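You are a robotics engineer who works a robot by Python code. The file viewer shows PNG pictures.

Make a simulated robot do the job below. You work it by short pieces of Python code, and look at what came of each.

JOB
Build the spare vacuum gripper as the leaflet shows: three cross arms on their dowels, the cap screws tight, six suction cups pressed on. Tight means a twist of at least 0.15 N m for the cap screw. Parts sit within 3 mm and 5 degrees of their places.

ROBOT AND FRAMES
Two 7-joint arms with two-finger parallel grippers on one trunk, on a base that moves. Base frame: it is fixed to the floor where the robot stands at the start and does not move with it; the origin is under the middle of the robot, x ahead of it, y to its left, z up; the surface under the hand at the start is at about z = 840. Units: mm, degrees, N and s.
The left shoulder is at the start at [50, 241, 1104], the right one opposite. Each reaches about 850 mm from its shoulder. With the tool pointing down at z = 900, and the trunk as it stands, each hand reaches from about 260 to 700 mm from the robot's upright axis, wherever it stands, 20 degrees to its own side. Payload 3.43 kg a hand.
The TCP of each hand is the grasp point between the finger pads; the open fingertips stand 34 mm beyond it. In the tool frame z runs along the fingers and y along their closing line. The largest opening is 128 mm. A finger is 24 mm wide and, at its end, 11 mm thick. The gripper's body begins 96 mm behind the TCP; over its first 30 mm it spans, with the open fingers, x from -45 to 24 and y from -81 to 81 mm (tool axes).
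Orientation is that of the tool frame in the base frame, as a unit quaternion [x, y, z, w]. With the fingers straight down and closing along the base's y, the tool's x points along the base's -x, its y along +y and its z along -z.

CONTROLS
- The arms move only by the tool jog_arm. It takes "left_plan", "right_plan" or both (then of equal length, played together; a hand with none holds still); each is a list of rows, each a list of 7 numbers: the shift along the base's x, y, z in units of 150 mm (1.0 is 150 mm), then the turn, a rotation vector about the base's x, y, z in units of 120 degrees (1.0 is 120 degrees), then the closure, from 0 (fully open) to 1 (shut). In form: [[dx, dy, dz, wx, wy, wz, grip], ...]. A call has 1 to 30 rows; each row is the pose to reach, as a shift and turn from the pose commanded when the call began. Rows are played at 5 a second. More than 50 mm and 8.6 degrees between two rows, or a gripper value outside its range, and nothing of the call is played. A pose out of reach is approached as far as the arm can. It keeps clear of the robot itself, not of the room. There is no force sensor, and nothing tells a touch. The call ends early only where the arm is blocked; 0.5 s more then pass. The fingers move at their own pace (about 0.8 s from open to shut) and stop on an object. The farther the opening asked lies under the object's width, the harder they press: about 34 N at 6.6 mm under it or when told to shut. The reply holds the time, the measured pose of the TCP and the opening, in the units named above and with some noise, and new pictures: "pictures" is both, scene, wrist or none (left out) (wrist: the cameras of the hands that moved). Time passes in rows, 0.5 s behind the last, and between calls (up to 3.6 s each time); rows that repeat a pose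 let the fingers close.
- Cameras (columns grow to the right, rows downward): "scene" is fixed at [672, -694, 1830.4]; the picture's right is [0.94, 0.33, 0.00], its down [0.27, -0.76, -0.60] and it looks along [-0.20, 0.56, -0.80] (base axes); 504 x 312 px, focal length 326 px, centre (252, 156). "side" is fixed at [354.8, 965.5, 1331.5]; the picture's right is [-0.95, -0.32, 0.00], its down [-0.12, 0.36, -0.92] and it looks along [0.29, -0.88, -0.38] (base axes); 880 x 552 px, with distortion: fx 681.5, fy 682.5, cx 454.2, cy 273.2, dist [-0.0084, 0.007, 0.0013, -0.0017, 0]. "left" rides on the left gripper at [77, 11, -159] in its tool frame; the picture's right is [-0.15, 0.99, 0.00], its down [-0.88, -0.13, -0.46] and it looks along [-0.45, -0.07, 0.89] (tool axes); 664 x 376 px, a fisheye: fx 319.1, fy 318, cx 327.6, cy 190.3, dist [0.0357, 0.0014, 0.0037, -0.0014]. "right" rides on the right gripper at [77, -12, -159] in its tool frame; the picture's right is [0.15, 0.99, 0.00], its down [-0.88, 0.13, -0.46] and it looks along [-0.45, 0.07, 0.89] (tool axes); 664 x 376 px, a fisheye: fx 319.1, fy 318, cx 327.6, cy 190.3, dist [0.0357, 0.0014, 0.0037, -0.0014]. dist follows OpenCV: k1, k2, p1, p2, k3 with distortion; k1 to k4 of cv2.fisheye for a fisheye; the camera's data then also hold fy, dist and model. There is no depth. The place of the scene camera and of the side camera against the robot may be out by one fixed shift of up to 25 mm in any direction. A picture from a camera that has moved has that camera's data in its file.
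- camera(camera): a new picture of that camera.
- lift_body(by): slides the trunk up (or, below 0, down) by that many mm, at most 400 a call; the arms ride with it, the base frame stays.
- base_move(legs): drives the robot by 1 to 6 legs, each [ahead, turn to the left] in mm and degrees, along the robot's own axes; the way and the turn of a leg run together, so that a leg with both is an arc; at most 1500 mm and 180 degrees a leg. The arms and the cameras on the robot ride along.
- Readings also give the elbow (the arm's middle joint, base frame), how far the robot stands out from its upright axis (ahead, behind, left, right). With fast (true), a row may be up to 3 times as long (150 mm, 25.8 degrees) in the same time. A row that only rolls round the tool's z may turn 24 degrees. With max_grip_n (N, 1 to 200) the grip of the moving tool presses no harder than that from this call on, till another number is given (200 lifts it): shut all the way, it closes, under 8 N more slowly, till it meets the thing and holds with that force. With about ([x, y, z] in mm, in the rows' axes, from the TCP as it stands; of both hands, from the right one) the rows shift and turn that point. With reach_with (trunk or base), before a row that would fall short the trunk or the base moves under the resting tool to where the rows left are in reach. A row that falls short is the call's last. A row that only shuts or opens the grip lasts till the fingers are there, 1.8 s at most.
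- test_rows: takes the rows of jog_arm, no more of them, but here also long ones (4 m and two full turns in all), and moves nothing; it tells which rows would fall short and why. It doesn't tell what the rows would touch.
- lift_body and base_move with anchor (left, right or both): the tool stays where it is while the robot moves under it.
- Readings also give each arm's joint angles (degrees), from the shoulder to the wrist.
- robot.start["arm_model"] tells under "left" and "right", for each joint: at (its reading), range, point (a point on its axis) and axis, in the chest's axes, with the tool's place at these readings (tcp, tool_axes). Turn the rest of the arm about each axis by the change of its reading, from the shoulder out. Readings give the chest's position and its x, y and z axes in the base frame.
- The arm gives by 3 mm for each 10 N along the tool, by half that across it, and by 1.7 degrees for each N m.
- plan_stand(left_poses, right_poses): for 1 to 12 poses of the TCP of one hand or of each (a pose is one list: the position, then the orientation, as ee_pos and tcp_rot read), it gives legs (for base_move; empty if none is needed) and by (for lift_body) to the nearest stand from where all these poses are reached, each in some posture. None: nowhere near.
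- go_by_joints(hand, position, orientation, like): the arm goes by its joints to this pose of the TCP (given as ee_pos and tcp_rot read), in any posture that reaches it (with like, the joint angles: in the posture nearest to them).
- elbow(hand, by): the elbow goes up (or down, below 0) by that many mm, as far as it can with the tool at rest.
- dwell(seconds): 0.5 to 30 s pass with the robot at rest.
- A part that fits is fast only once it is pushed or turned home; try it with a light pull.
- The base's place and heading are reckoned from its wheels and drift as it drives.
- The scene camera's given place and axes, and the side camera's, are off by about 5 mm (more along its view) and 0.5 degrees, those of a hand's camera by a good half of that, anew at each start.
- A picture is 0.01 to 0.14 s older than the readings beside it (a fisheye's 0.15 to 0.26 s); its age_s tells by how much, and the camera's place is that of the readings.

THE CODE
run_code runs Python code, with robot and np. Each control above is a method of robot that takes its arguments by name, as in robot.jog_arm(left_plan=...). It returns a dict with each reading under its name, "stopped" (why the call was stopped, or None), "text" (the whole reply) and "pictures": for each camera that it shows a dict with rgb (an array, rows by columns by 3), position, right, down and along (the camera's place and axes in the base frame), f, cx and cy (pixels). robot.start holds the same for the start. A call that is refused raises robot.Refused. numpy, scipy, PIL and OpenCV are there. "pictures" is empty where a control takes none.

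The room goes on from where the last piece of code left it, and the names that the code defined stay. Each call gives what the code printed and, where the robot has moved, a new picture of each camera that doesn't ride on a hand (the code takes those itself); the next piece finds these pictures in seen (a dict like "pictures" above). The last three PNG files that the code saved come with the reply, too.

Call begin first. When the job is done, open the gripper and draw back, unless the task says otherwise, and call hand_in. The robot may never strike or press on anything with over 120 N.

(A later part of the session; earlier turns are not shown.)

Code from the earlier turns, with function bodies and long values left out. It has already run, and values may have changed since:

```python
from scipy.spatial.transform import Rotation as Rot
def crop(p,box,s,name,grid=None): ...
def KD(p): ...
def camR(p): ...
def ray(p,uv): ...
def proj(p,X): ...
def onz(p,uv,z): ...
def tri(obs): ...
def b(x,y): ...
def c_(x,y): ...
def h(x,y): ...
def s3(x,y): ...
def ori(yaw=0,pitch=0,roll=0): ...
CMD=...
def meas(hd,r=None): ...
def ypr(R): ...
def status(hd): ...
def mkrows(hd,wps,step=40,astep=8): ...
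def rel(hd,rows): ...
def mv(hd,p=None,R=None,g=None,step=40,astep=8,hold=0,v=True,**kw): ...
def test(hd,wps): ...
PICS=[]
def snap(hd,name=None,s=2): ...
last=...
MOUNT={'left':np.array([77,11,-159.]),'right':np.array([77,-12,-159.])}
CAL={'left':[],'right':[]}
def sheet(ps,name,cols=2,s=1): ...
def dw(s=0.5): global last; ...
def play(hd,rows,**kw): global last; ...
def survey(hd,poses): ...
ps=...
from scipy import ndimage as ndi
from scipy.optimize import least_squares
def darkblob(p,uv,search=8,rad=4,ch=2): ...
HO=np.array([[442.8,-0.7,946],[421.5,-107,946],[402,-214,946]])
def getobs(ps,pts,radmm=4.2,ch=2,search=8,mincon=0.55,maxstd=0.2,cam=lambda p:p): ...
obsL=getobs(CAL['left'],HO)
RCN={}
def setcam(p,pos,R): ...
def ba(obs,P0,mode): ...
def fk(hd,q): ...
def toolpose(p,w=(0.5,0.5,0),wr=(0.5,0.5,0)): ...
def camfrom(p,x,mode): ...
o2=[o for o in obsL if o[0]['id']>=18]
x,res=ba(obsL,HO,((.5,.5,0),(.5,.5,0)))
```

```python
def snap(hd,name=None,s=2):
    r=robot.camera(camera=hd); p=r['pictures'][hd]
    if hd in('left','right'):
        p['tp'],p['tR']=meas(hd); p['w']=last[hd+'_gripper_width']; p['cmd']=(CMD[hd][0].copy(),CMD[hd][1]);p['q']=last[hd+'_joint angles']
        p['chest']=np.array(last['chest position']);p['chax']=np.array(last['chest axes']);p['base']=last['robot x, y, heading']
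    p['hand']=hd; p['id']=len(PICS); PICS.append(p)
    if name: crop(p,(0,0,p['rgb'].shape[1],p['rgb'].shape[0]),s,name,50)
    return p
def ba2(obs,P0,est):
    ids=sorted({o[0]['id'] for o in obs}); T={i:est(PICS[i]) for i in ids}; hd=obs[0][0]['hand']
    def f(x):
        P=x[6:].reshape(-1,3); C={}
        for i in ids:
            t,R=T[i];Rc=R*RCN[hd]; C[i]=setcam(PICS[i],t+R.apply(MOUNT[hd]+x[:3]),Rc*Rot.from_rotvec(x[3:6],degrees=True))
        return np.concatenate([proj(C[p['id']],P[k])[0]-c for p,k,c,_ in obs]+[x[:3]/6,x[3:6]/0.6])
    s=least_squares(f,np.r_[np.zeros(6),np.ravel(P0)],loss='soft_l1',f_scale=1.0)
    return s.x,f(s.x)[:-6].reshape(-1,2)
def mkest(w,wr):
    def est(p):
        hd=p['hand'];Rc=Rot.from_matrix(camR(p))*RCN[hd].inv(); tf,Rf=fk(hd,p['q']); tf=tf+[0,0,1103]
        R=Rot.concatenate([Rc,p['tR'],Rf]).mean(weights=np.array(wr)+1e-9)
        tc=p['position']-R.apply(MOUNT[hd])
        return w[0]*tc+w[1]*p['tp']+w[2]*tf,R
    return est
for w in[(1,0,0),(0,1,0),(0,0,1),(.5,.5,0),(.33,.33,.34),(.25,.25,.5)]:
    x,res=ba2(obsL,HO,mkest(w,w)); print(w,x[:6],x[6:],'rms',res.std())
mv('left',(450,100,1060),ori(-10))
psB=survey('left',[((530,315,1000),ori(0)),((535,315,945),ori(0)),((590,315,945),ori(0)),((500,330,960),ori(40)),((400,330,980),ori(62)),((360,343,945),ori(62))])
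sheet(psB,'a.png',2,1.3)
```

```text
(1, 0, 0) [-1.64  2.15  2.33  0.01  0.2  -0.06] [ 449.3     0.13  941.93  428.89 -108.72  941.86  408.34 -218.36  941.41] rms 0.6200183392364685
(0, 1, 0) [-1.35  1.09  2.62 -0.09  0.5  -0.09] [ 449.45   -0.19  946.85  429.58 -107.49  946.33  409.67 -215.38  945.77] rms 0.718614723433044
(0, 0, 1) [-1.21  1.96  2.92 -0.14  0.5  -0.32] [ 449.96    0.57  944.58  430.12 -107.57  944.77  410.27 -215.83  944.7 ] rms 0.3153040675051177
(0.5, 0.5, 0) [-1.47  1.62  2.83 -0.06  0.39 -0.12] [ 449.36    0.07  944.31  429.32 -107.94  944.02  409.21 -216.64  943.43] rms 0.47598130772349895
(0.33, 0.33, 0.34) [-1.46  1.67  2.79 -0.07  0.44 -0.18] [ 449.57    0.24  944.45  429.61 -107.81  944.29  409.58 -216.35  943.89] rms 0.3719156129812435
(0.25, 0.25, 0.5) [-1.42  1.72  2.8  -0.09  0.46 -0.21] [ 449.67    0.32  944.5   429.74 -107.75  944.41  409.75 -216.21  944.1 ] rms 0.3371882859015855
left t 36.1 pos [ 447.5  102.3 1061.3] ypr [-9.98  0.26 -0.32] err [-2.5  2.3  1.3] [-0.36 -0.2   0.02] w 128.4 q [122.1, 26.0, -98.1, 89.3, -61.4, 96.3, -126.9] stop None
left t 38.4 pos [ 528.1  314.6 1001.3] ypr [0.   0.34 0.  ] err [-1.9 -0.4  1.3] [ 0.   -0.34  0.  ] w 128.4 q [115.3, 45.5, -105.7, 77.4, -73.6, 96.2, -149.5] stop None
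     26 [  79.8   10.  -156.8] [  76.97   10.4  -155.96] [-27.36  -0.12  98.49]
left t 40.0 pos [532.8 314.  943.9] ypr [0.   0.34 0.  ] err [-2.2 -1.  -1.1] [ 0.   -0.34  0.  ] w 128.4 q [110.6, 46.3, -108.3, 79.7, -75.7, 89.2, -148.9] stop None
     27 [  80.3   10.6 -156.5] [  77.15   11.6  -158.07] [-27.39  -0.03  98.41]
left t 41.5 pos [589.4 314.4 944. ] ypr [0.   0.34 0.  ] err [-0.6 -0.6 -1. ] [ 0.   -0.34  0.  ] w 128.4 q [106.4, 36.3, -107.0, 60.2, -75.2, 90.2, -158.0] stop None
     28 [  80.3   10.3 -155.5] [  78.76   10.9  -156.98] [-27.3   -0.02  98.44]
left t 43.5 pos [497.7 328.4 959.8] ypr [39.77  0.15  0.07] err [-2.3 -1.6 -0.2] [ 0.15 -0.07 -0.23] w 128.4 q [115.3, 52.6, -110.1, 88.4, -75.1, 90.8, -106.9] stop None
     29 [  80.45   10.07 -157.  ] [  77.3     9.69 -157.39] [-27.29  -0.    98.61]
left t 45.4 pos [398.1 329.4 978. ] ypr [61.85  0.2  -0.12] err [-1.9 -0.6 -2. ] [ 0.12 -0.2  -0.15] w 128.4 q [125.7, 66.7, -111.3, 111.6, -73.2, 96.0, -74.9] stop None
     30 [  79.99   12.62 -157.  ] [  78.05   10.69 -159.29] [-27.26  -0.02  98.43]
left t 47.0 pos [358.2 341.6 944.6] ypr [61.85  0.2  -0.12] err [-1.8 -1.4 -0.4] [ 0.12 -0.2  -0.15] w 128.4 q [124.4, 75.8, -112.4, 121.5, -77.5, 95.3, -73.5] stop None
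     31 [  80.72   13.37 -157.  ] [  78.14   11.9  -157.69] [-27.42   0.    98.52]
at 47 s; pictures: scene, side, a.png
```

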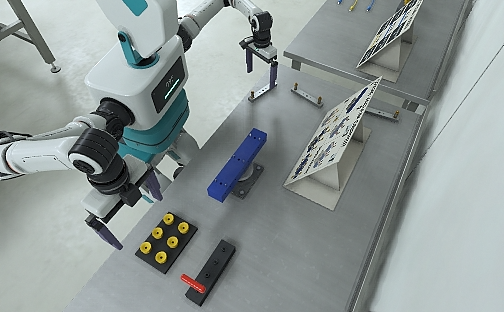

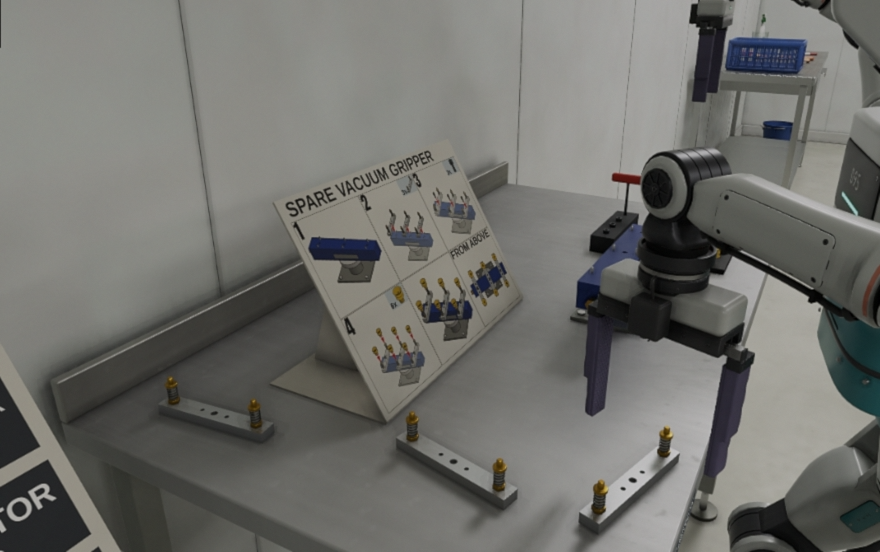

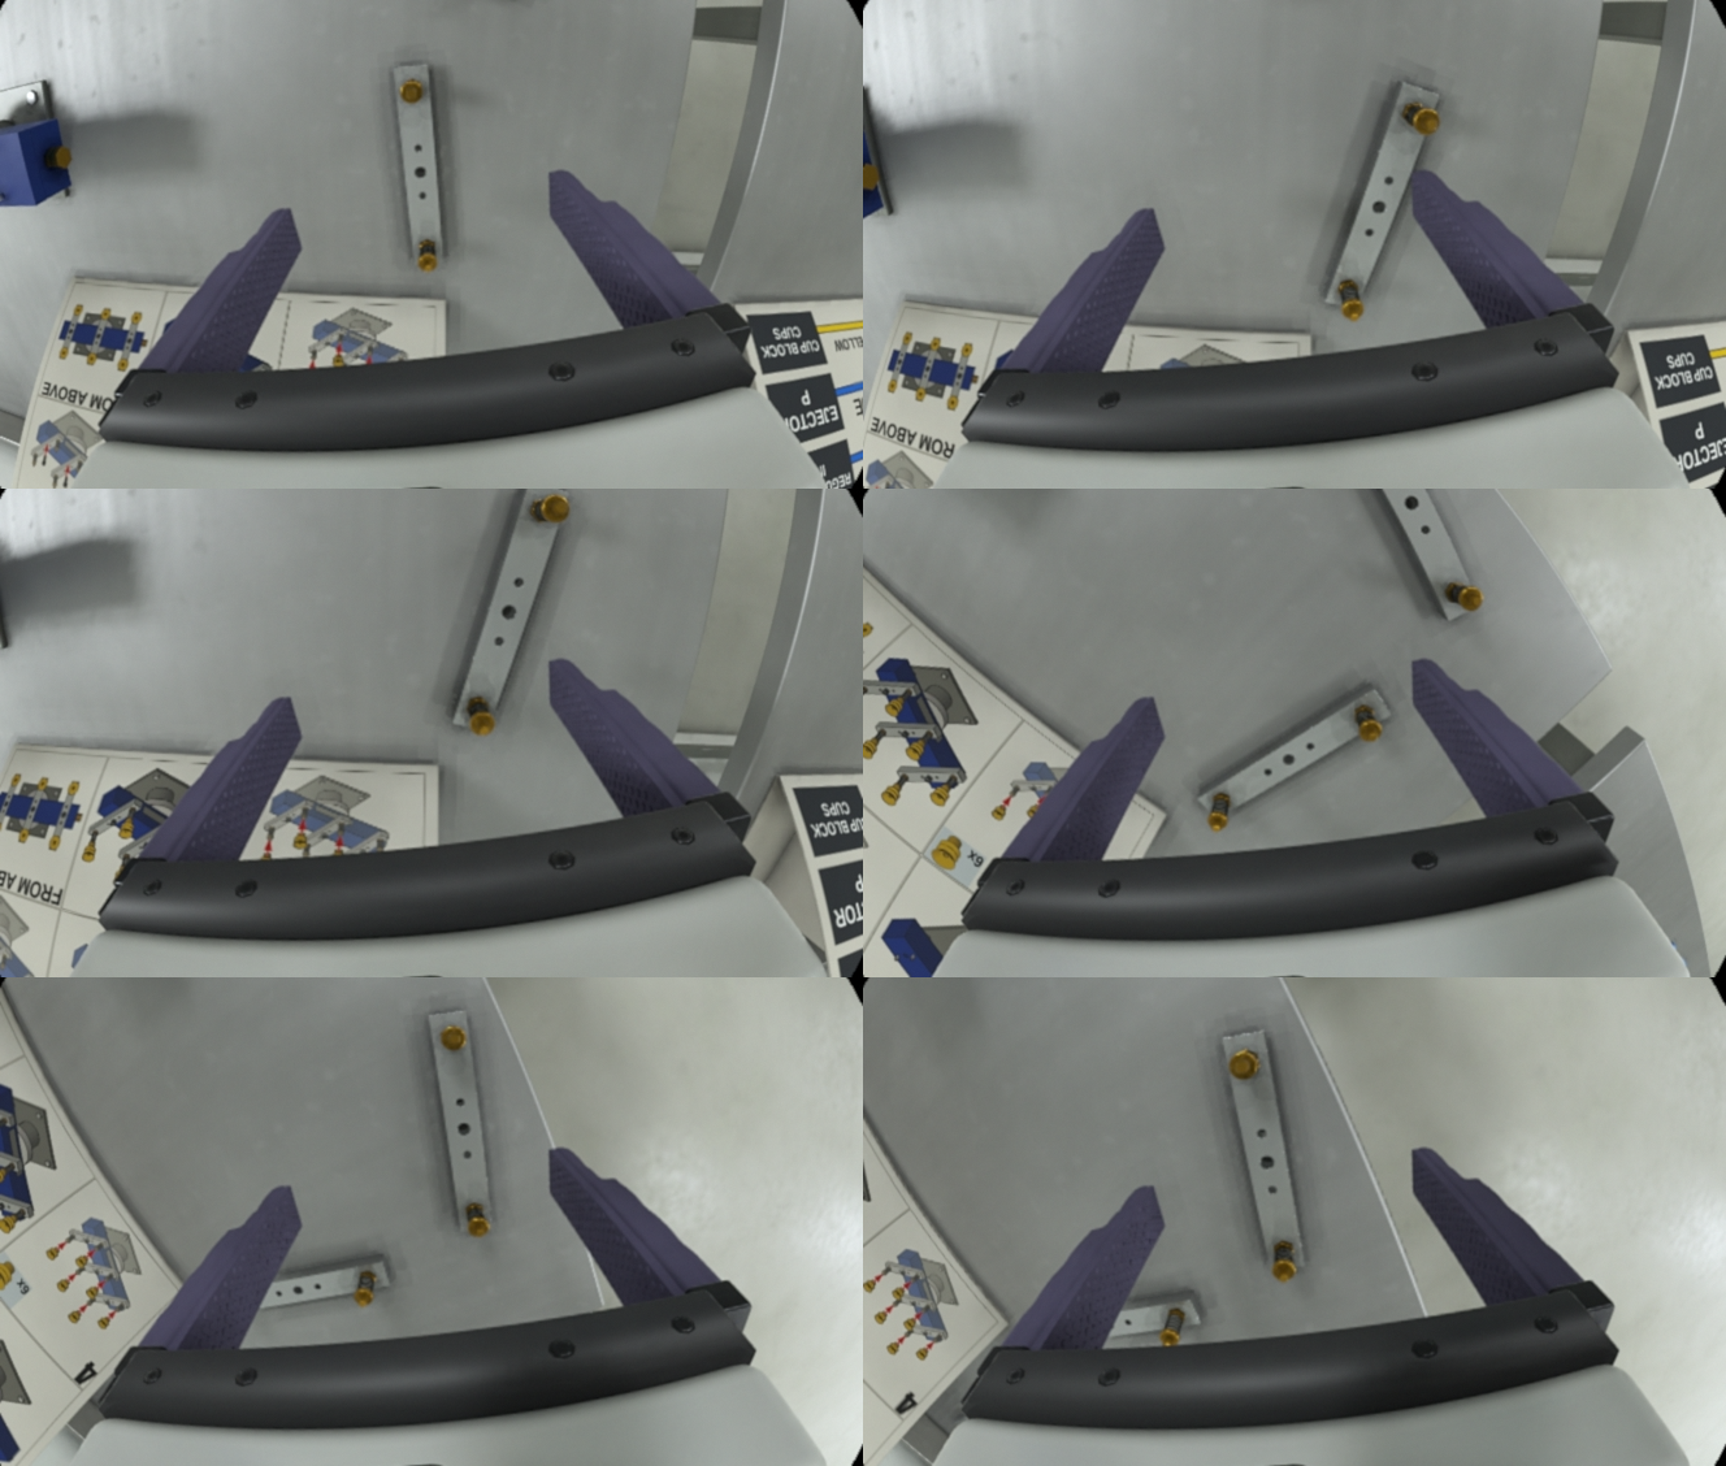

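```python
XC={'left':np.array([-1.3,1.85,2.85,-0.12,0.48,-0.26])}
CH={'p':np.array([0,0,1103.]),'R':Rot.identity()}
def est(p,w=(0.12,0.12,0.76)):
    hd=p['hand'];Rc=Rot.from_matrix(camR(p))*RCN[hd].inv(); tf,Rf=fk(hd,p['q']); ch=p.get('CH',{'p':np.array([0,0,1103.]),'R':Rot.identity()})
    tf=ch['R'].apply(tf)+ch['p'];Rf=ch['R']*Rf
    R=Rot.concatenate([Rc,p['tR'],Rf]).mean(weights=np.array(w))
    tc=p['position']-R.apply(MOUNT[hd])
    return w[0]*tc+w[1]*p['tp']+w[2]*tf,R
def camat(p,t,R):
    hd=p['hand'];x=XC[hd]; return setcam(p,t+R.apply(MOUNT[hd]+x[:3]),R*RCN[hd]*Rot.from_rotvec(x[3:6],degrees=True))
def cam(p): return camat(p,*est(p))
_snap=snap
def snap(hd,name=None,s=2):
    p=_snap(hd,name,s); p['CH']=dict(CH); return p
def sh(k,x,y): return ((x/1.3)-(k%2)*664,(y/1.3)-(k//2)*376)
cB=[sh(1,1379,207),sh(2,508,611),sh(3,1289,759),sh(4,298,1290)]
XB,_=tri([(cam(p),c) for p,c in zip(psB[1:5],cB)]);print(XB,_)
XA,_=tri([(cam(p),c) for p,c in zip(psB[3:],[sh(3,1411,503),sh(4,464,1128),sh(5,1267,1162)])]);print(XA,_)
print(onz(cam(psB[2]),[sh(2,518,582),sh(2,499,641)],XB[2]),onz(cam(psB[5]),[sh(5,1261,1133),sh(5,1272,1189)],XA[2]))
print('B barbs',tri([(cam(p),c) for p,c in zip(psB[1:5],[sh(1,1427,120),sh(2,556,508),sh(3,1371,730),sh(4,364,1297)])]),tri([(cam(p),c) for p,c in zip(psB[1:4],[sh(1,1353,311),sh(2,482,725),sh(3,1218,822)])]))
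crop(psB[2],(320,0,470,200),6,'a.png',10)
crop(psB[5],(250,30,380,250),5.5,'b.png',10)
crop(PICS[13],(270,30,360,140),10,'c.png',10)
```

```text
[561.95 371.44 854.29] [array([-0.1, -0.9]), array([ 0.3, -0. ]), array([0.1, 0.9]), array([-0.4, -0.5])]
[370.45 341.18 850.63] [array([0.8, 0.2]), array([-0.7,  0.1]), array([ 0. , -0.6])]
[[545.07 378.68 854.29]
 [579.91 364.24 854.29]] [[362.2  324.15 850.63]
 [379.46 358.32 850.63]]
B barbs (array([503.64, 397.25, 879.27]), [array([ 0.2, -0. ]), array([-0.1, -0.5]), array([0.4, 1.1]), array([-0.3, -0.9])]) (array([622.37, 346.91, 879.89]), [array([ 0. , -1.1]), array([ 0.3, -0.1]), array([-0.8,  0.8])])
at 47 s; pictures: a.png, b.png, c.png
```

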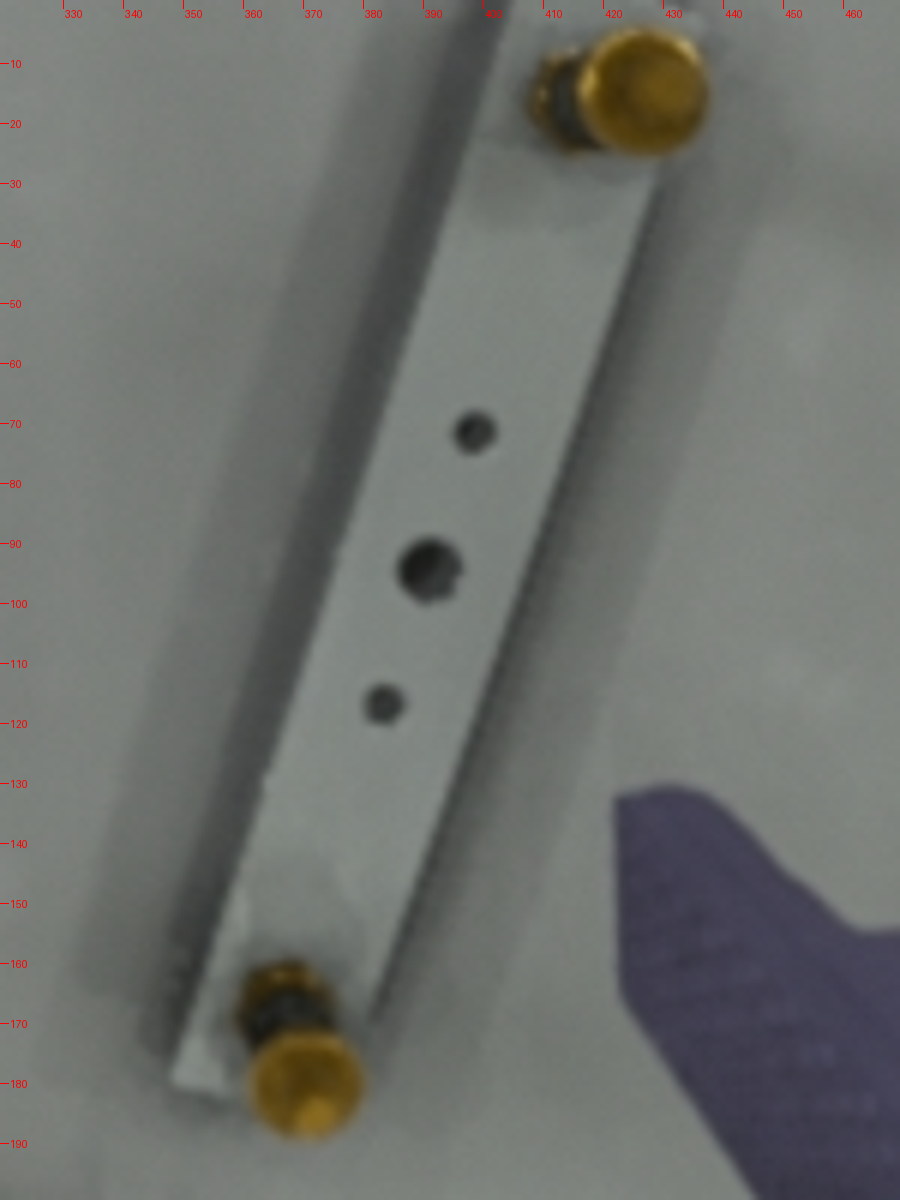

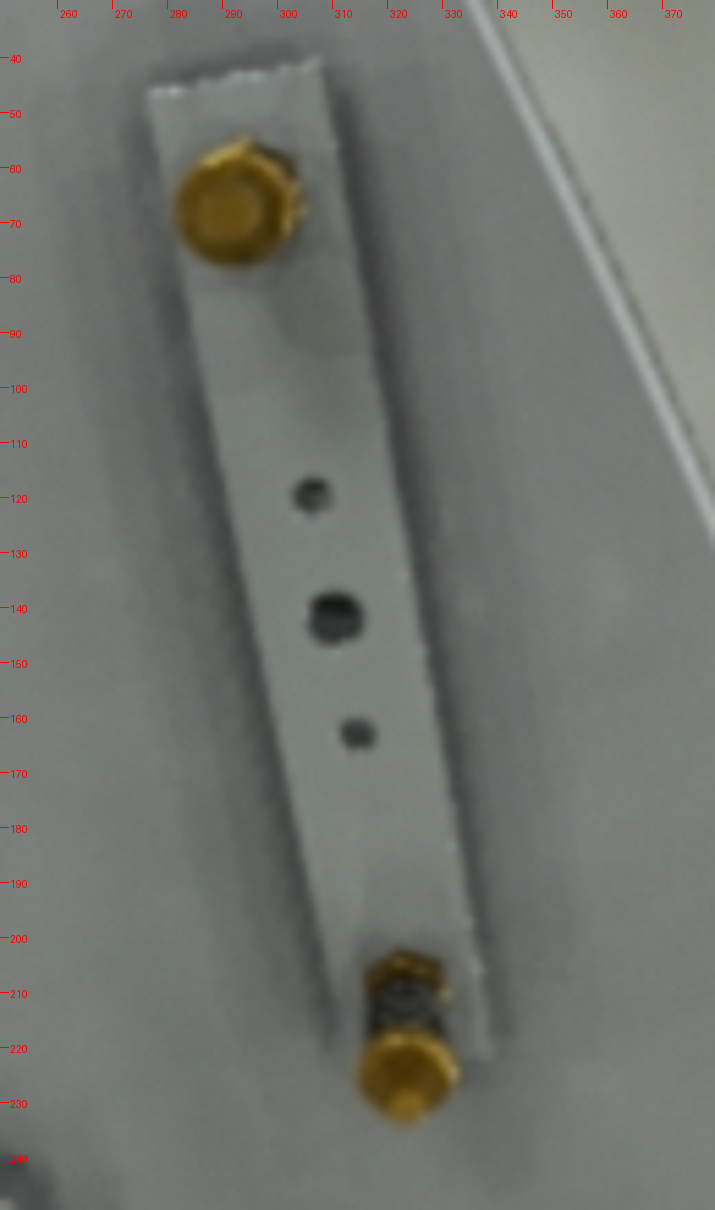

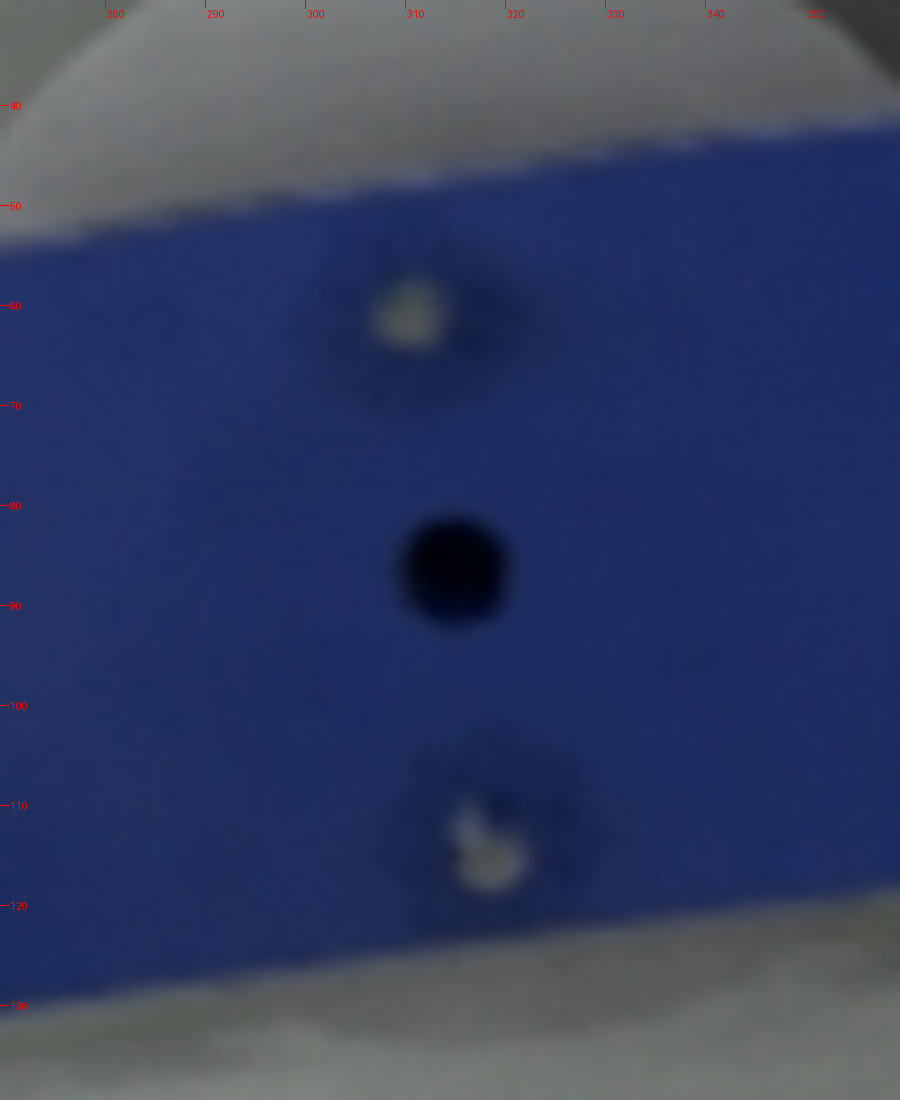

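```python
def chan(p,ch):
    a=p['rgb'].astype(float)
    if ch is None: return a.mean(2)
    if isinstance(ch,int): return a[...,ch]
    return a@np.array(ch,float)
def circ3(X,r,n=48,nrm=(0,0,1)):
    th=np.arange(n)*2*np.pi/n; nrm=np.array(nrm,float); e1=np.cross(nrm,[0,1,0]);e1/=np.linalg.norm(e1);e2=np.cross(nrm,e1)
    return np.array(X)+r*(np.cos(th)[:,None]*e1+np.sin(th)[:,None]*e2)
def edgefit(q,X,r,ch=None,sign=1,win=2.2,it=3,nrm=(0,0,1),mask=None,uv0=None,ret=False,minstep=4):
    """fit the image of a circle (centre X, radius r); sign=+1: brighter outside. returns the px centre, radius mm, rms, n"""
    a=chan(q,ch); c0=proj(q,X)[0]; E=proj(q,circ3(X,r,48,nrm))-c0
    c=c0.copy() if uv0 is None else np.array(uv0,float); s=1.0
    T=np.roll(E,-1,0)-np.roll(E,1,0); N=np.c_[T[:,1],-T[:,0]]; N/=np.linalg.norm(N,axis=1)[:,None]; N*=np.sign((N*E).sum(1))[:,None]
    ts=np.arange(-win,win+.01,0.1)
    for _ in range(it):
        P=c+s*E; G=P[:,None,:]+ts[None,:,None]*N[:,None,:]
        V=ndi.map_coordinates(a,[G[...,1],G[...,0]],order=3,mode='nearest'); D=sign*ndi.gaussian_filter1d(V,4,axis=1,order=1,mode='nearest')*10
        k=D.argmax(1); ok=(k>1)&(k<len(ts)-2)&(D.max(1)>minstep)
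        if mask is not None: ok&=mask(P,circ3(X,r,48,nrm)-X)
        if ok.sum()<10: return None
        d=ts[k]; A=np.c_[N,(N*E).sum(1)][ok]; b_=d[ok]
        sol=least_squares(lambda x:A@x-b_,np.zeros(3),loss='cauchy',f_scale=0.25).x
        c=c+sol[:2]; s+=sol[2]; rr=A@sol-b_
    return c,s*r,np.sqrt(np.mean(rr**2)),int(ok.sum())
def findhole(q,X,r,ch=None,search=5):
    uv=proj(q,X)[0]; rad=r*320/np.linalg.norm(X-q['position'])
    b_=darkblob(q,uv,search,rad,ch)
    if not b_ or b_[2]<0.3 or b_[3]>0.2: return None
    e=edgefit(q,X,r,ch,uv0=b_[0])
    if e is None or e[3]<36 or e[2]>0.45: return None
    return e
def armpts(c,yaw):
    u=np.array([np.cos(np.radians(yaw)),np.sin(np.radians(yaw)),0]); return np.array([c-19*u,c,c+19*u])
HO=np.array([[449.9,0.5,944.6],[430.1,-107.6,944.7],[410.2,-215.8,944.6]])
PT=np.vstack([HO,armpts(np.array([562,371.5,852]),-22.5),armpts(np.array([370.5,341.2,852]),63.2)])
RAD=[3.8]*3+[2.85,4.3,2.85]*2
obs=[]
for p in CAL['left']:
    q=cam(p)
    for k in range(9):
        if k in(3,4,5) and p['id']<27: continue
        if k>=3 and p['id']<26: continue
        e=findhole(q,PT[k],RAD[k],2 if k<3 else None,4)
        if e: obs.append((p,k,e[0],e[1])); print(p['id'],k,e[0]-proj(q,PT[k])[0],round(e[1],2),round(e[2],2),e[3])
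obsL=obs
x,res=ba2(obs,PT,est); print(x[:6],'\n',x[6:].reshape(-1,3),res.std()); print(np.c_[[o[0]['id'] for o in obs],res].T)
```

```text
11 0 [-0.15  0.38] 3.78 0.11 48
11 1 [-0.46  0.06] 3.77 0.11 48
11 2 [-0.38  0.1 ] 3.63 0.04 48
12 0 [ 0.15 -0.63] 3.79 0.14 48
12 1 [-0.   -0.58] 3.81 0.13 48
12 2 [-0.08 -0.74] 3.67 0.08 48
13 0 [0.26 0.61] 3.91 0.09 48
13 1 [-0.24  0.59] 3.77 0.17 48
13 2 [-0.5  0.7] 3.78 0.07 48
14 0 [-0.02 -0.3 ] 3.69 0.1 48
14 1 [-0.33 -0.25] 3.64 0.13 48
14 2 [-0.4 -0.3] 3.62 0.08 48
18 0 [-0.17  0.27] 3.83 0.18 48
18 1 [-0.74  0.21] 3.74 0.12 48
18 2 [-0.74 -0.04] 3.44 0.1 48
19 0 [0.46 0.13] 3.78 0.13 48
19 1 [ 0.17 -0.07] 3.79 0.13 48
19 2 [-0.04 -0.24] 3.64 0.08 48
20 0 [0.1  0.05] 3.85 0.11 48
20 1 [-0.23 -0.24] 3.79 0.12 48
21 0 [ 0.05 -0.17] 3.79 0.13 48
22 0 [-0.55  0.11] 3.77 0.17 48
22 2 [-0.49 -0.24] 3.54 0.09 48
23 0 [ 0.02 -0.42] 3.86 0.12 48
23 1 [-0.1  -0.39] 3.81 0.08 48
23 2 [-0.11 -0.23] 3.67 0.06 48
24 0 [0.01 0.46] 3.84 0.12 48
24 1 [-0.01  0.15] 3.67 0.12 48
24 2 [0.11 0.03] 3.44 0.07 48
25 0 [ 0.15 -0.3 ] 3.89 0.13 48
25 1 [-0.08 -0.21] 3.87 0.11 48
25 2 [ 0.17 -0.22] 3.76 0.07 48
27 3 [0.57 1.64] 2.59 0.1 48
27 4 [0.33 1.63] 4.14 0.13 48
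27 5 [0.13 1.44] 2.48 0.09 48
28 3 [0.91 1.2 ] 2.65 0.17 48
28 4 [0.71 1.19] 4.17 0.21 48
28 5 [0.2  1.05] 2.64 0.1 48
29 3 [-0.31  0.39] 2.42 0.1 48
29 4 [-0.58  0.36] 4.12 0.13 48
29 5 [-0.58  0.12] 2.49 0.07 48
29 7 [-0.96 -0.54] 4.14 0.09 48
29 8 [-1.13 -0.61] 2.59 0.11 48
30 3 [-0.33  1.76] 2.34 0.1 48
30 4 [-0.55  1.61] 3.85 0.08 48
30 5 [-0.58  1.46] 2.26 0.09 48
30 6 [ 0.23 -0.13] 2.54 0.12 48
30 7 [0.16 0.17] 4.17 0.17 48
30 8 [0.1  0.33] 2.61 0.11 48
31 3 [-0.32  1.63] 2.3 0.08 48
31 6 [ 0.23 -0.13] 2.66 0.13 48
31 7 [-0.03  0.32] 4.16 0.25 48
31 8 [-0.08  0.18] 2.58 0.16 48
[-1.68  1.56  2.69 -0.01  0.5  -0.13] 
 [[ 449.85    0.45  944.95]
 [ 429.84 -107.73  944.51]
 [ 409.66 -215.98  944.23]
 [ 545.43  379.09  852.78]
 [ 562.98  371.56  852.72]
 [ 580.27  364.02  852.82]
 [ 361.59  324.12  852.47]
 [ 370.5   340.91  852.6 ]
 [ 379.12  357.78  852.48]] 0.34153958225306963
[[11.   11.   11.   12.   12.   12.   13.   13.   13.   14.   14.   14.   18.   18.   18.   19.   19.   19.   20.   20.   21.   22.   22.   23.   23.   23.
  24.   24.   24.   25.   25.   25.   27.   27.   27.   28.   28.   28.   29.   29.   29.   29.   29.   30.   30.   30.   30.   30.   30.   31.   31.   31.
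  31.  ]
 [ 0.17  0.35  0.23 -0.05 -0.17 -0.14 -0.31 -0.06  0.24 -0.1   0.04  0.12  0.1   0.6   0.53 -0.43 -0.31 -0.13 -0.02  0.24 -0.01  0.62  0.5  -0.08 -0.16 -0.27
  -0.12 -0.08 -0.19 -0.04 -0.12 -0.49  0.11  0.06 -0.03 -0.3  -0.4  -0.21  0.22  0.27  0.17  0.59  0.66 -0.07  0.01  0.   -0.01 -0.3  -0.32 -0.06  0.01 -0.15
  -0.16]
 [-0.24 -0.06 -0.15  0.46  0.28  0.39 -0.85 -0.87 -1.03  0.26  0.18  0.18 -0.17 -0.1   0.17 -0.08  0.    0.12  0.03  0.07  0.29 -0.03  0.22  0.54  0.23  0.01
  -0.48 -0.22 -0.11  0.41  0.18  0.05 -0.36 -0.33 -0.3   0.05  0.11  0.04  1.05  0.96  0.96  0.23  0.29 -0.35 -0.37 -0.41 -0.02 -0.19 -0.39 -0.11  0.02 -0.25
  -0.16]]
at 47 s; pictures: none, as the robot has not moved
```

```python
XC['left']=x[:6].copy(); PT=x[6:].reshape(-1,3); HO=PT[:3].copy()
from PIL import ImageDraw
def overlay(q,lines,box,s,name,pts=None):
    x0,y0,x1,y1=[int(round(v)) for v in box]
    im=crop(q,(x0,y0,x1,y1),s,name,10); d=ImageDraw.Draw(im)
    for L in lines:
        uv=(proj(q,L)+.5-[x0,y0])*s; d.line([tuple(v) for v in uv],fill=(0,255,0),width=1)
    if pts is not None:
        for u,v in (proj(q,pts)+.5-[x0,y0])*s: d.line([(u-5,v),(u+5,v)],fill=(255,0,0)); d.line([(u,v-5),(u,v+5)],fill=(255,0,0))
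    im.save(name); return im
def fingerlines(p,w=None):
    t,R=est(p); w=p['w'] if w is None else w; out=[]
    for sg in(-1,1):
        y=sg*w/2
        out.append(t+R.apply([[-12,y,-20],[-12,y,0],[-12,y,34],[12,y,34],[12,y,0],[12,y,-20]]))
        out.append(t+R.apply([[12,y,34],[12,y+sg*11,34],[12,y+sg*11,0]]))
    return out
def gw(w): return float(np.clip(1-w/128,0,1))
mv('left',(371.5,342,915),ori(62.5),g=gw(45),hold=4);dw(0.6)
p=snap('left');print(p['w'],est(p)[0],ypr(est(p)[1]))
overlay(cam(p),fingerlines(p),(240,100,400,240),7,'a.png')
```

```text
left t 48.1 pos [369.7 341.1 914.6] ypr [62.26  0.12  0.2 ] err [-1.8 -0.9 -0.4] [ 0.2   0.12 -0.24] w 45.1 q [119.4, 74.4, -114.6, 120.2, -81.5, 89.9, -73.6] stop None
45.1 [370.34 341.18 911.09] [62.29  0.13  0.27]
at 49 s; pictures: scene, side, a.png
```

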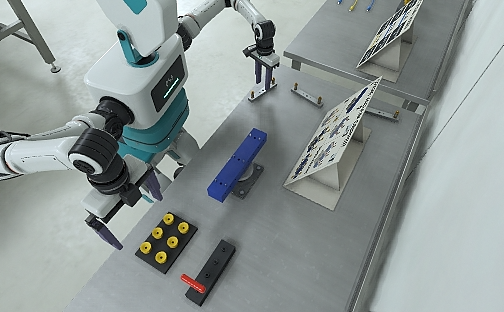

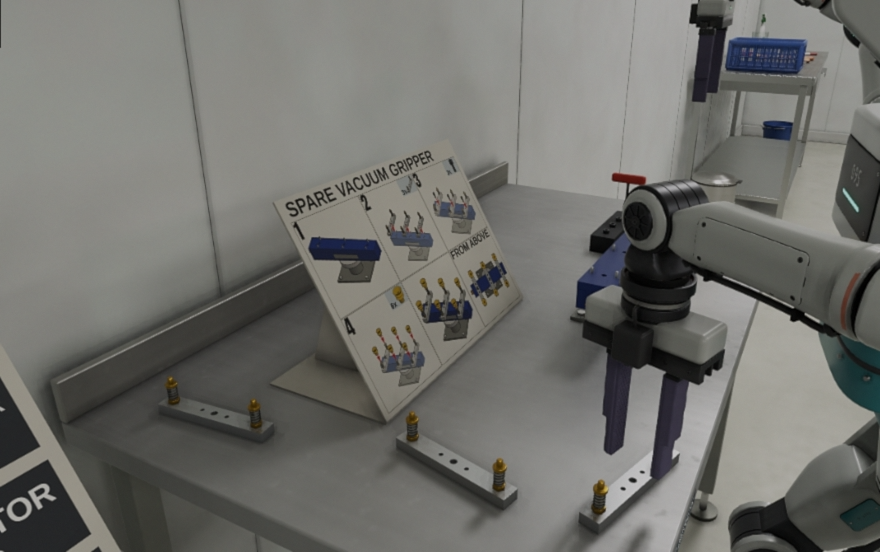

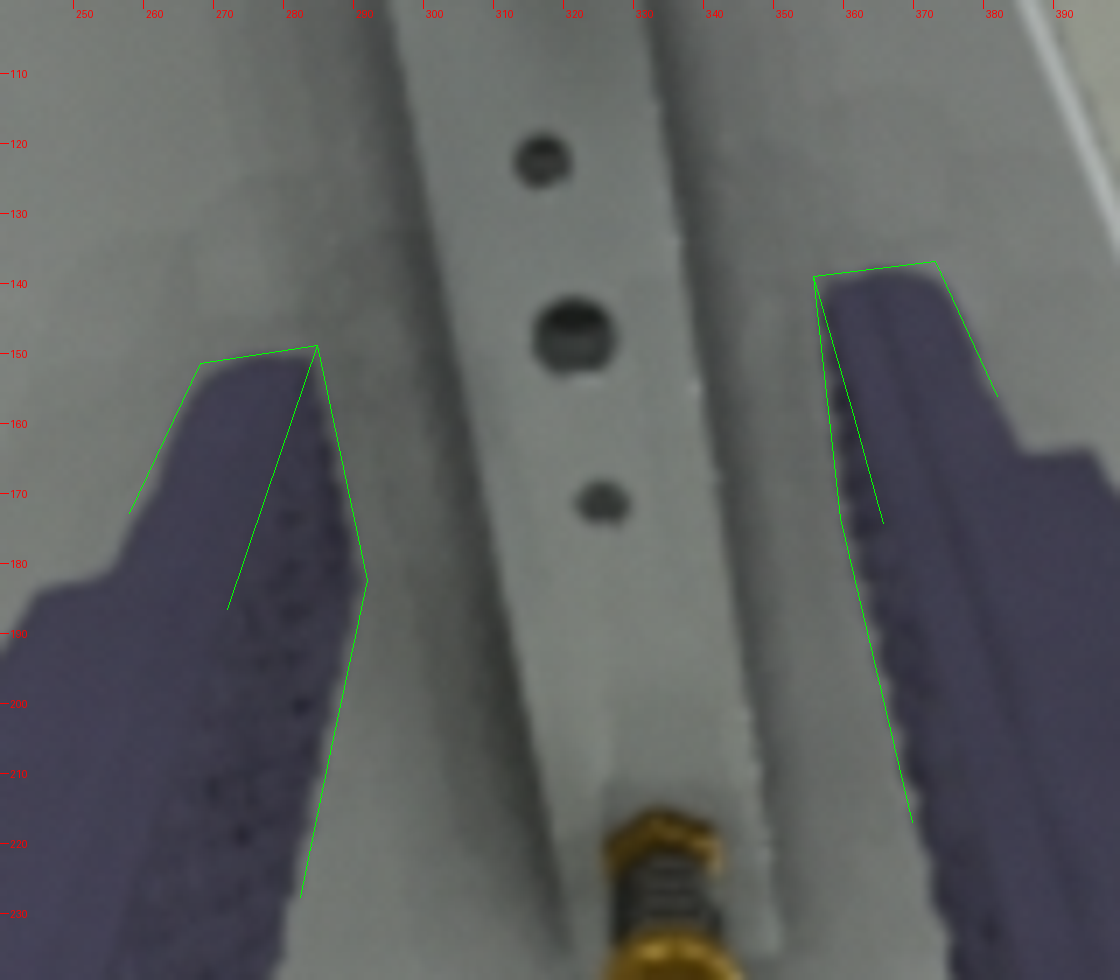

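```python
print(last['text'])
for p_ in PICS[26:]:
    t,R=fk('left',p_['q']); t=t+[0,0,1103]
    Rc=Rot.from_matrix(camR(p_))*RCN['left'].inv(); tc=p_['position']-Rc.apply(MOUNT['left'])
    print(p_['id'],'fk-cmd',t-p_['cmd'][0],'read-cmd',p_['tp']-p_['cmd'][0],'cam-cmd',tc-p_['cmd'][0],p_['chest'])
q=cam(p)
for k in(6,7,8):
    e=findhole(q,PT[k],RAD[k]); print(e[0]-proj(q,PT[k])[0],onz(q,e[0],852.6))
```

```text
time: 48.7
left_ee_pos: [369.7, 341.2, 914.6]
left_tcp_rot: [-0.517, 0.856, 0.002, 0.0]
left_gripper_width: 45.1
left_joint angles: [119.4, 74.4, -114.5, 120.2, -81.5, 89.9, -73.6]
left_elbow: [141.9, 530.9, 1149.3]
right_ee_pos: [330.3, -482.1, 1179.8]
right_tcp_rot: [0.086, 0.996, -0.001, -0.002]
right_gripper_width: 127.9
right_joint angles: [3.2, 124.4, 19.5, 83.6, -55.4, 113.0, -164.2]
right_elbow: [61.1, -491.7, 1285.6]
trunk travel left (down, up): [-275.0, 126.0]
robot x, y, heading: [-1.8, -1.4, -0.1]
stands out: [439.0, 280.0, 602.0, 564.0]
chest position: [-0.4, -0.3, 1107.7]
chest axes: [[1.0, 0.0, 0.0], [0.0, 1.0, 0.0], [0.0, 0.0, 1.0]]
26 fk-cmd [-1.43 -0.7   0.35] read-cmd [-1.9 -0.4  1.3] cam-cmd [-2.09 -1.44 -1.82] [   0.1   -0.  1103.9]
27 fk-cmd [-1.09 -1.61 -1.16] read-cmd [-2.2 -1.  -1.1] cam-cmd [-2.45 -0.5  -2.08] [   0.5   -0.4 1104.2]
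28 fk-cmd [-1.21 -0.28 -2.21] read-cmd [-0.6 -0.6 -1. ] cam-cmd [-2.7  -0.75 -3.2 ] [   0.5   -0.4 1104.2]
29 fk-cmd [-1.31 -1.98 -2.58] read-cmd [-2.3 -1.6 -0.2] cam-cmd [-1.47 -2.77 -1.72] [  -0.1    0.2 1105.3]
30 fk-cmd [-1.6  -1.02 -0.06] read-cmd [-1.9 -0.6 -2. ] cam-cmd [-2.56 -1.45 -1.75] [  -0.7    0.6 1102.4]
31 fk-cmd [-1.85 -0.99  0.54] read-cmd [-1.8 -1.4 -0.4] cam-cmd [-3.25 -1.45 -1.54] [  -0.7    0.6 1102.4]
32 fk-cmd [-0.98 -0.78 -4.77] read-cmd [-1.8 -0.8 -0.4] cam-cmd [-2.22 -0.94 -2.08] [  -0.4   -0.3 1107.7]
[-1.28  0.01] [[362.29 323.58 852.6 ]]
[-0.79 -0.39] [[370.78 340.33 852.6 ]]
[-0.71 -0.66] [[379.2  356.99 852.6 ]]
at 49 s; pictures: none, as the robot has not moved
```

```python
OFF=np.array([-1.6,-0.8,0.0])
CMD['left'][0]=CMD['left'][0]+OFF
for p_ in PICS[18:]:
    if p_['hand']=='left': p_['cmd']=(p_['cmd'][0]+OFF,p_['cmd'][1])
CAMOFF={'left':np.array([0.6,0.2,-1.3]),'right':np.zeros(3)}  # tool-frame bias of the camera-derived TCP
def parts(p):
    hd=p['hand'];Rc=Rot.from_matrix(camR(p))*RCN[hd].inv(); tf,Rf=fk(hd,p['q']); ch=p.get('CH',{'p':np.array([0,0,1103.]),'R':Rot.identity()})
    cp=ch['p'].copy(); cp[2]=p['chest'][2] if 'chest' in p else 1103.3
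    tf=ch['R'].apply(tf)+cp;Rf=ch['R']*Rf
    R=Rot.concatenate([Rc,p['tR'],Rf]).mean(weights=np.array([.2,.2,.6]))
    tc=p['position']-R.apply(MOUNT[hd]-CAMOFF[hd])
    return np.array([tc,p['tp'],tf,p['cmd'][0]]),R
def est(p,usecmd=None):
    T,R=parts(p)
    if usecmd is None: usecmd=p['id']>=18 and not p.get('contact')
    W=np.array([[.1,.1,.2],[.1,.1,.2],[.55,.55,.2],[.25,.25,.4]])
    if not usecmd: W[3]=0
    return (T*W).sum(0)/W.sum(0),R
for p_ in PICS[18:]: print(p_['id'],(parts(p_)[0][:3]-p_['cmd'][0]).ravel())
x,res=ba2(obsL,PT,est); print(x[:6],'\n',x[6:].reshape(-1,3),res.std())
XC['left']=x[:6].copy(); PT=x[6:].reshape(-1,3); HO=PT[:3].copy()
mv('left',(370.5,340.8,877),ori(62.5),step=15,hold=2)
dw(0.5);p=snap('left');print(est(p)[0])
overlay(cam(p),fingerlines(p),(240,60,400,260),5,'a.png',PT[6:])
```

```text
18 [-1.36  1.14  1.94 -0.9  -0.9   1.8  -1.01  0.17  2.78]
19 [-0.91 -0.04  1.11 -0.1   1.    0.8  -0.1   0.56  2.14]
20 [-1.2  -0.57  0.66 -0.1  -0.6   0.4   0.09 -0.73  1.16]
21 [-1.9  -0.73  0.46 -0.9  -0.1  -0.2   0.38  0.73 -0.16]
22 [-1.2   0.28  0.59  0.3  -0.4   1.   -0.38  0.15  1.37]
23 [-3.1   0.27 -1.53  0.1   1.4   1.   -0.84  0.54 -0.21]
24 [-0.82  0.97 -1.45  0.5  -0.4   0.1   0.38 -0.26 -0.37]
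25 [-2.28  0.58  0.91 -1.1   0.3   1.    0.05  0.3   0.15]
26 [-0.99 -0.15 -0.5  -0.3   0.4   1.3   0.17  0.1   1.25]
27 [-1.39  0.44 -0.74 -0.6  -0.2  -1.1   0.51 -0.81  0.04]
28 [-1.49  0.29 -1.8   1.    0.2  -1.    0.39  0.52 -1.01]
29 [-0.56 -2.29 -0.48 -0.7  -0.8  -0.2   0.29 -1.18 -0.28]
30 [-1.24 -1.28 -0.48 -0.3   0.2  -2.   -0.   -0.22 -0.66]
31 [-2.21 -1.41 -0.4  -0.2  -0.6  -0.4  -0.25 -0.19 -0.06]
32 [-0.55 -0.72 -0.69 -0.2   0.   -0.4   0.62  0.02 -0.07]
[-0.88  2.14  2.87 -0.23  0.4  -0.19] 
 [[ 449.86    0.44  945.  ]
 [ 429.84 -107.74  944.77]
 [ 409.75 -216.29  944.47]
 [ 545.37  379.18  853.87]
 [ 562.78  371.59  854.34]
 [ 580.06  364.05  854.49]
 [ 361.78  324.25  852.05]
 [ 370.47  340.99  853.4 ]
 [ 379.1   357.89  853.16]] 0.22571106688642378
left t 49.8 pos [370.2 340.1 876.4] ypr [62.26  0.14  0.45] err [-0.3 -0.7 -0.6] [ 0.33  0.34 -0.24] w 45.1 q [114.5, 74.5, -116.4, 120.7, -85.8, 84.8, -73.2] stop None
[370.4  340.66 876.95]
at 50 s; pictures: scene, side, a.png
```

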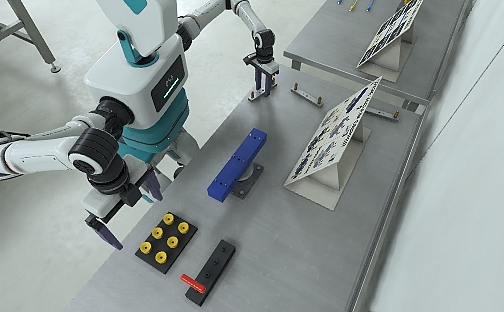

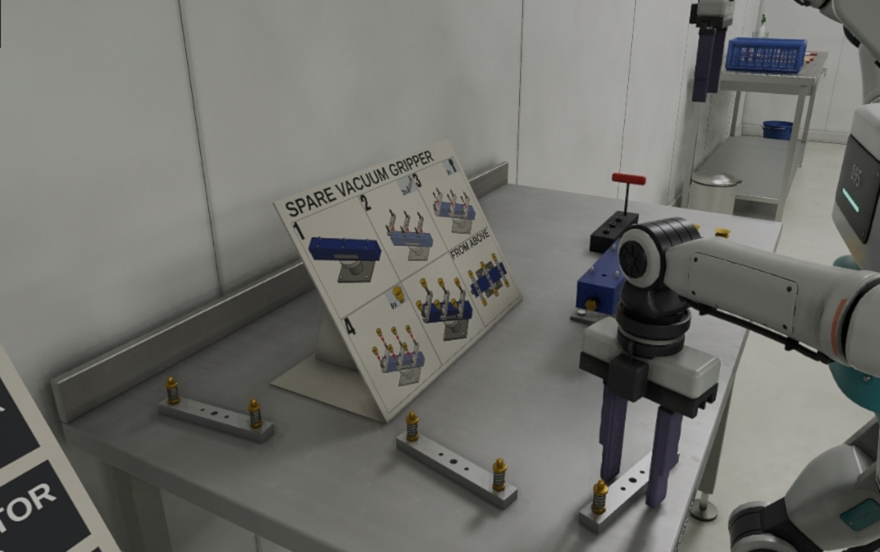

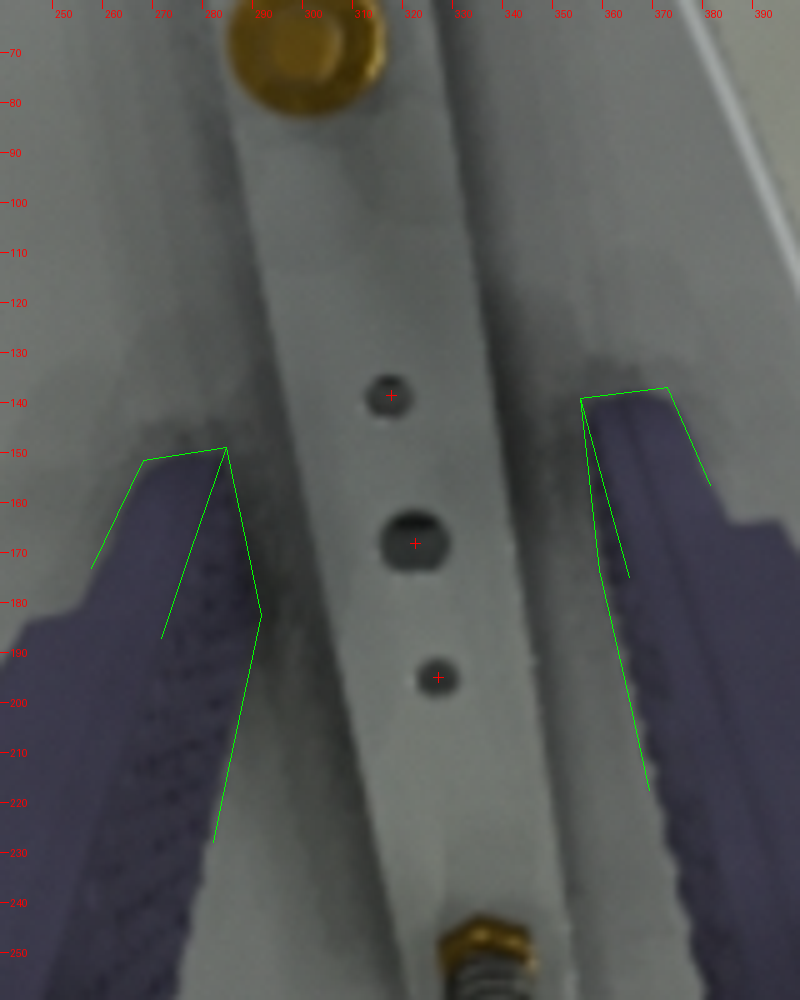

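```python
pre=p
mv('left',g=1.0,hold=3)
mv('left',CMD['left'][0]+[0,0,15],step=8)
mv('left',CMD['left'][0]+[0,0,125],step=30,hold=1);dw(0.5)
p=snap('left')
def toolcam(p): return camat(p,np.zeros(3),Rot.identity())
def heldarm(p,zt):
    q=toolcam(p); out=[]
    for xx,r in((19,2.7),(0,4.2),(-19,2.7)):
        e=findhole(q,np.array([xx,0,zt]),r,None,5); 
        if e is None: print('no hole',xx); out.append([np.nan]*3); continue
        out.append(onz(q,e[0],zt)[0])
    return np.array(out)
zt=est(pre)[0][2]-853.0
print(zt,heldarm(pre,zt),heldarm(p,zt))
overlay(cam(p),fingerlines(p),(220,20,420,300),4,'a.png')
```

```text
left t 51.7 pos [370.2 340.1 876.7] ypr [62.26  0.24  0.39] err [-0.3 -0.7 -0.3] [ 0.39  0.24 -0.24] w 23.4 q [114.6, 74.5, -116.4, 120.7, -85.8, 84.9, -73.2] stop None
left t 52.6 pos [370.9 339.4 893.4] ypr [62.26  0.04  0.51] err [ 0.4 -1.4  1.4] [ 0.27  0.43 -0.24] w 23.4 q [115.9, 74.4, -114.9, 120.4, -84.1, 87.1, -73.4] stop None
left t 54.2 pos [ 370.5  339.6 1016.9] ypr [62.26  0.04  0.51] err [ 0.  -1.2 -0.1] [ 0.27  0.43 -0.24] w 23.4 q [130.6, 70.0, -108.2, 113.5, -69.4, 103.4, -74.0] stop None
no hole 19
no hole 0
23.954967333808327 [[ 18.73  -0.31  23.95]
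 [ -0.46  -0.16  23.95]
 [-19.47  -0.04  23.95]] [[   nan    nan    nan]
 [   nan    nan    nan]
 [-19.32   0.46  23.95]]
at 55 s; pictures: scene, side, a.png
```

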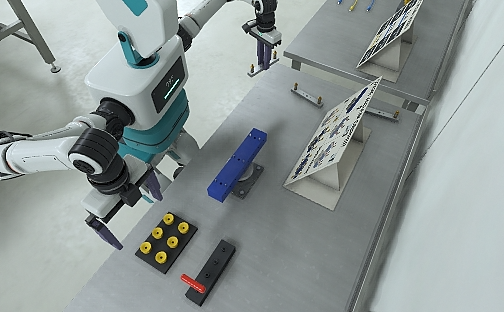

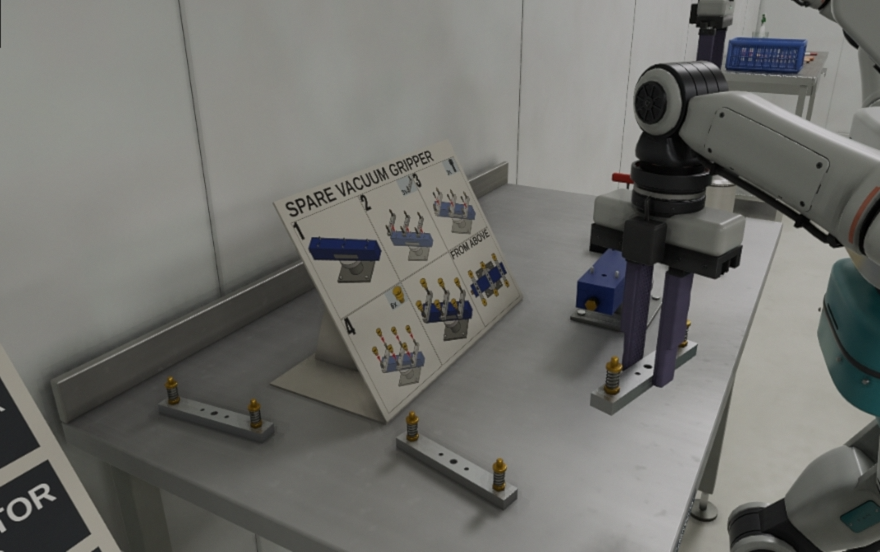

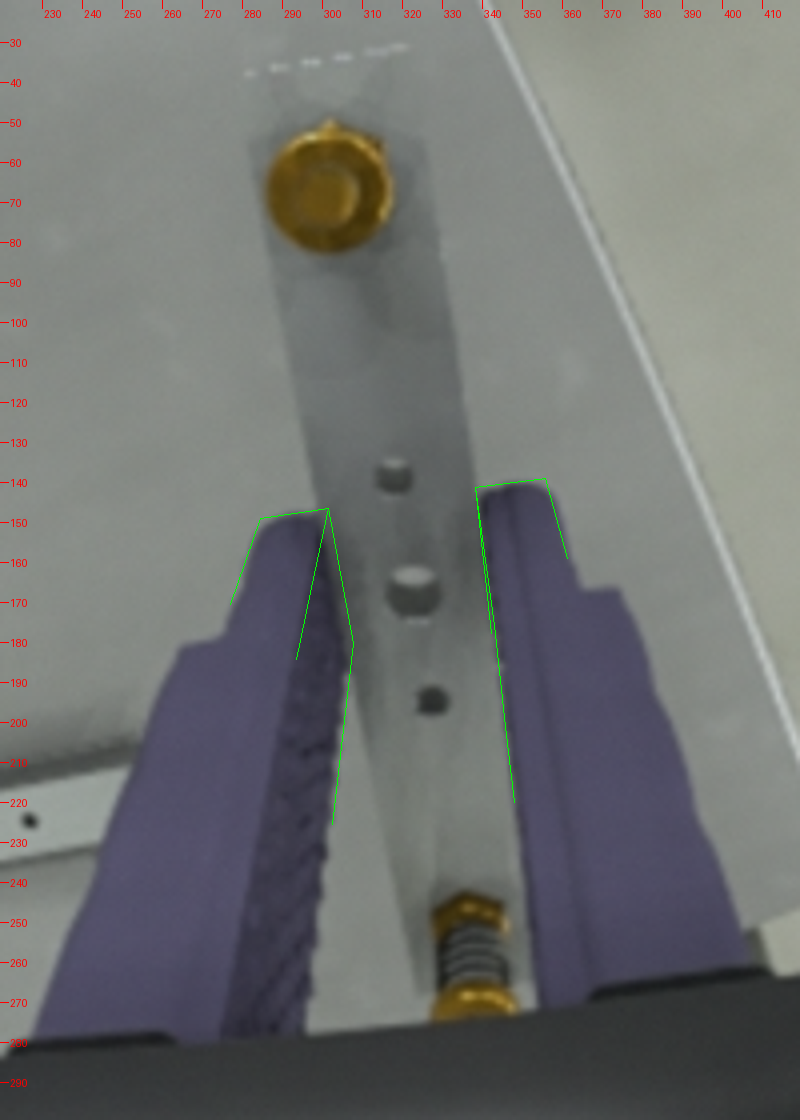

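```python
YB=-10.5
test('left',[((450,150,1020),ori(YB)),((450,0,1020),ori(YB)),((430,-108,1015),ori(YB)),((410,-216,1010),ori(YB)),((410,-216,975),ori(YB))])
def P7(p,R): return [float(v) for v in list(p)+list(R.as_quat())]
print(robot.plan_stand(left_poses=[P7((410,-216,1020),ori(YB)),P7((410,-216,975),ori(YB)),P7((450,0,1020),ori(YB))])['text'])
print(robot.plan_stand(left_poses=[P7((862,388,877),ori(3)),P7((862,388,940),ori(3))])['text'])
```

```text
left hand would fall short: row 4, 5 (row 4: the arm would meet the robot's body; short by 72.0 mm and 0.0 degrees; no clear posture reaches the last pose from here; it does with the tool turned by [-29.0, 5.0, 0.0] degrees about the base axes; with reach_with the robot looks for a place from which the rows are in reach)
legs: [[0.0, -45.0], [106.1, 0.0], [0.0, 45.0]]
by: 100.0
legs: [[0.0, 76.0], [309.2, 0.0], [0.0, -136.0]]
by: 0.0
at 55 s; pictures: scene, side
```

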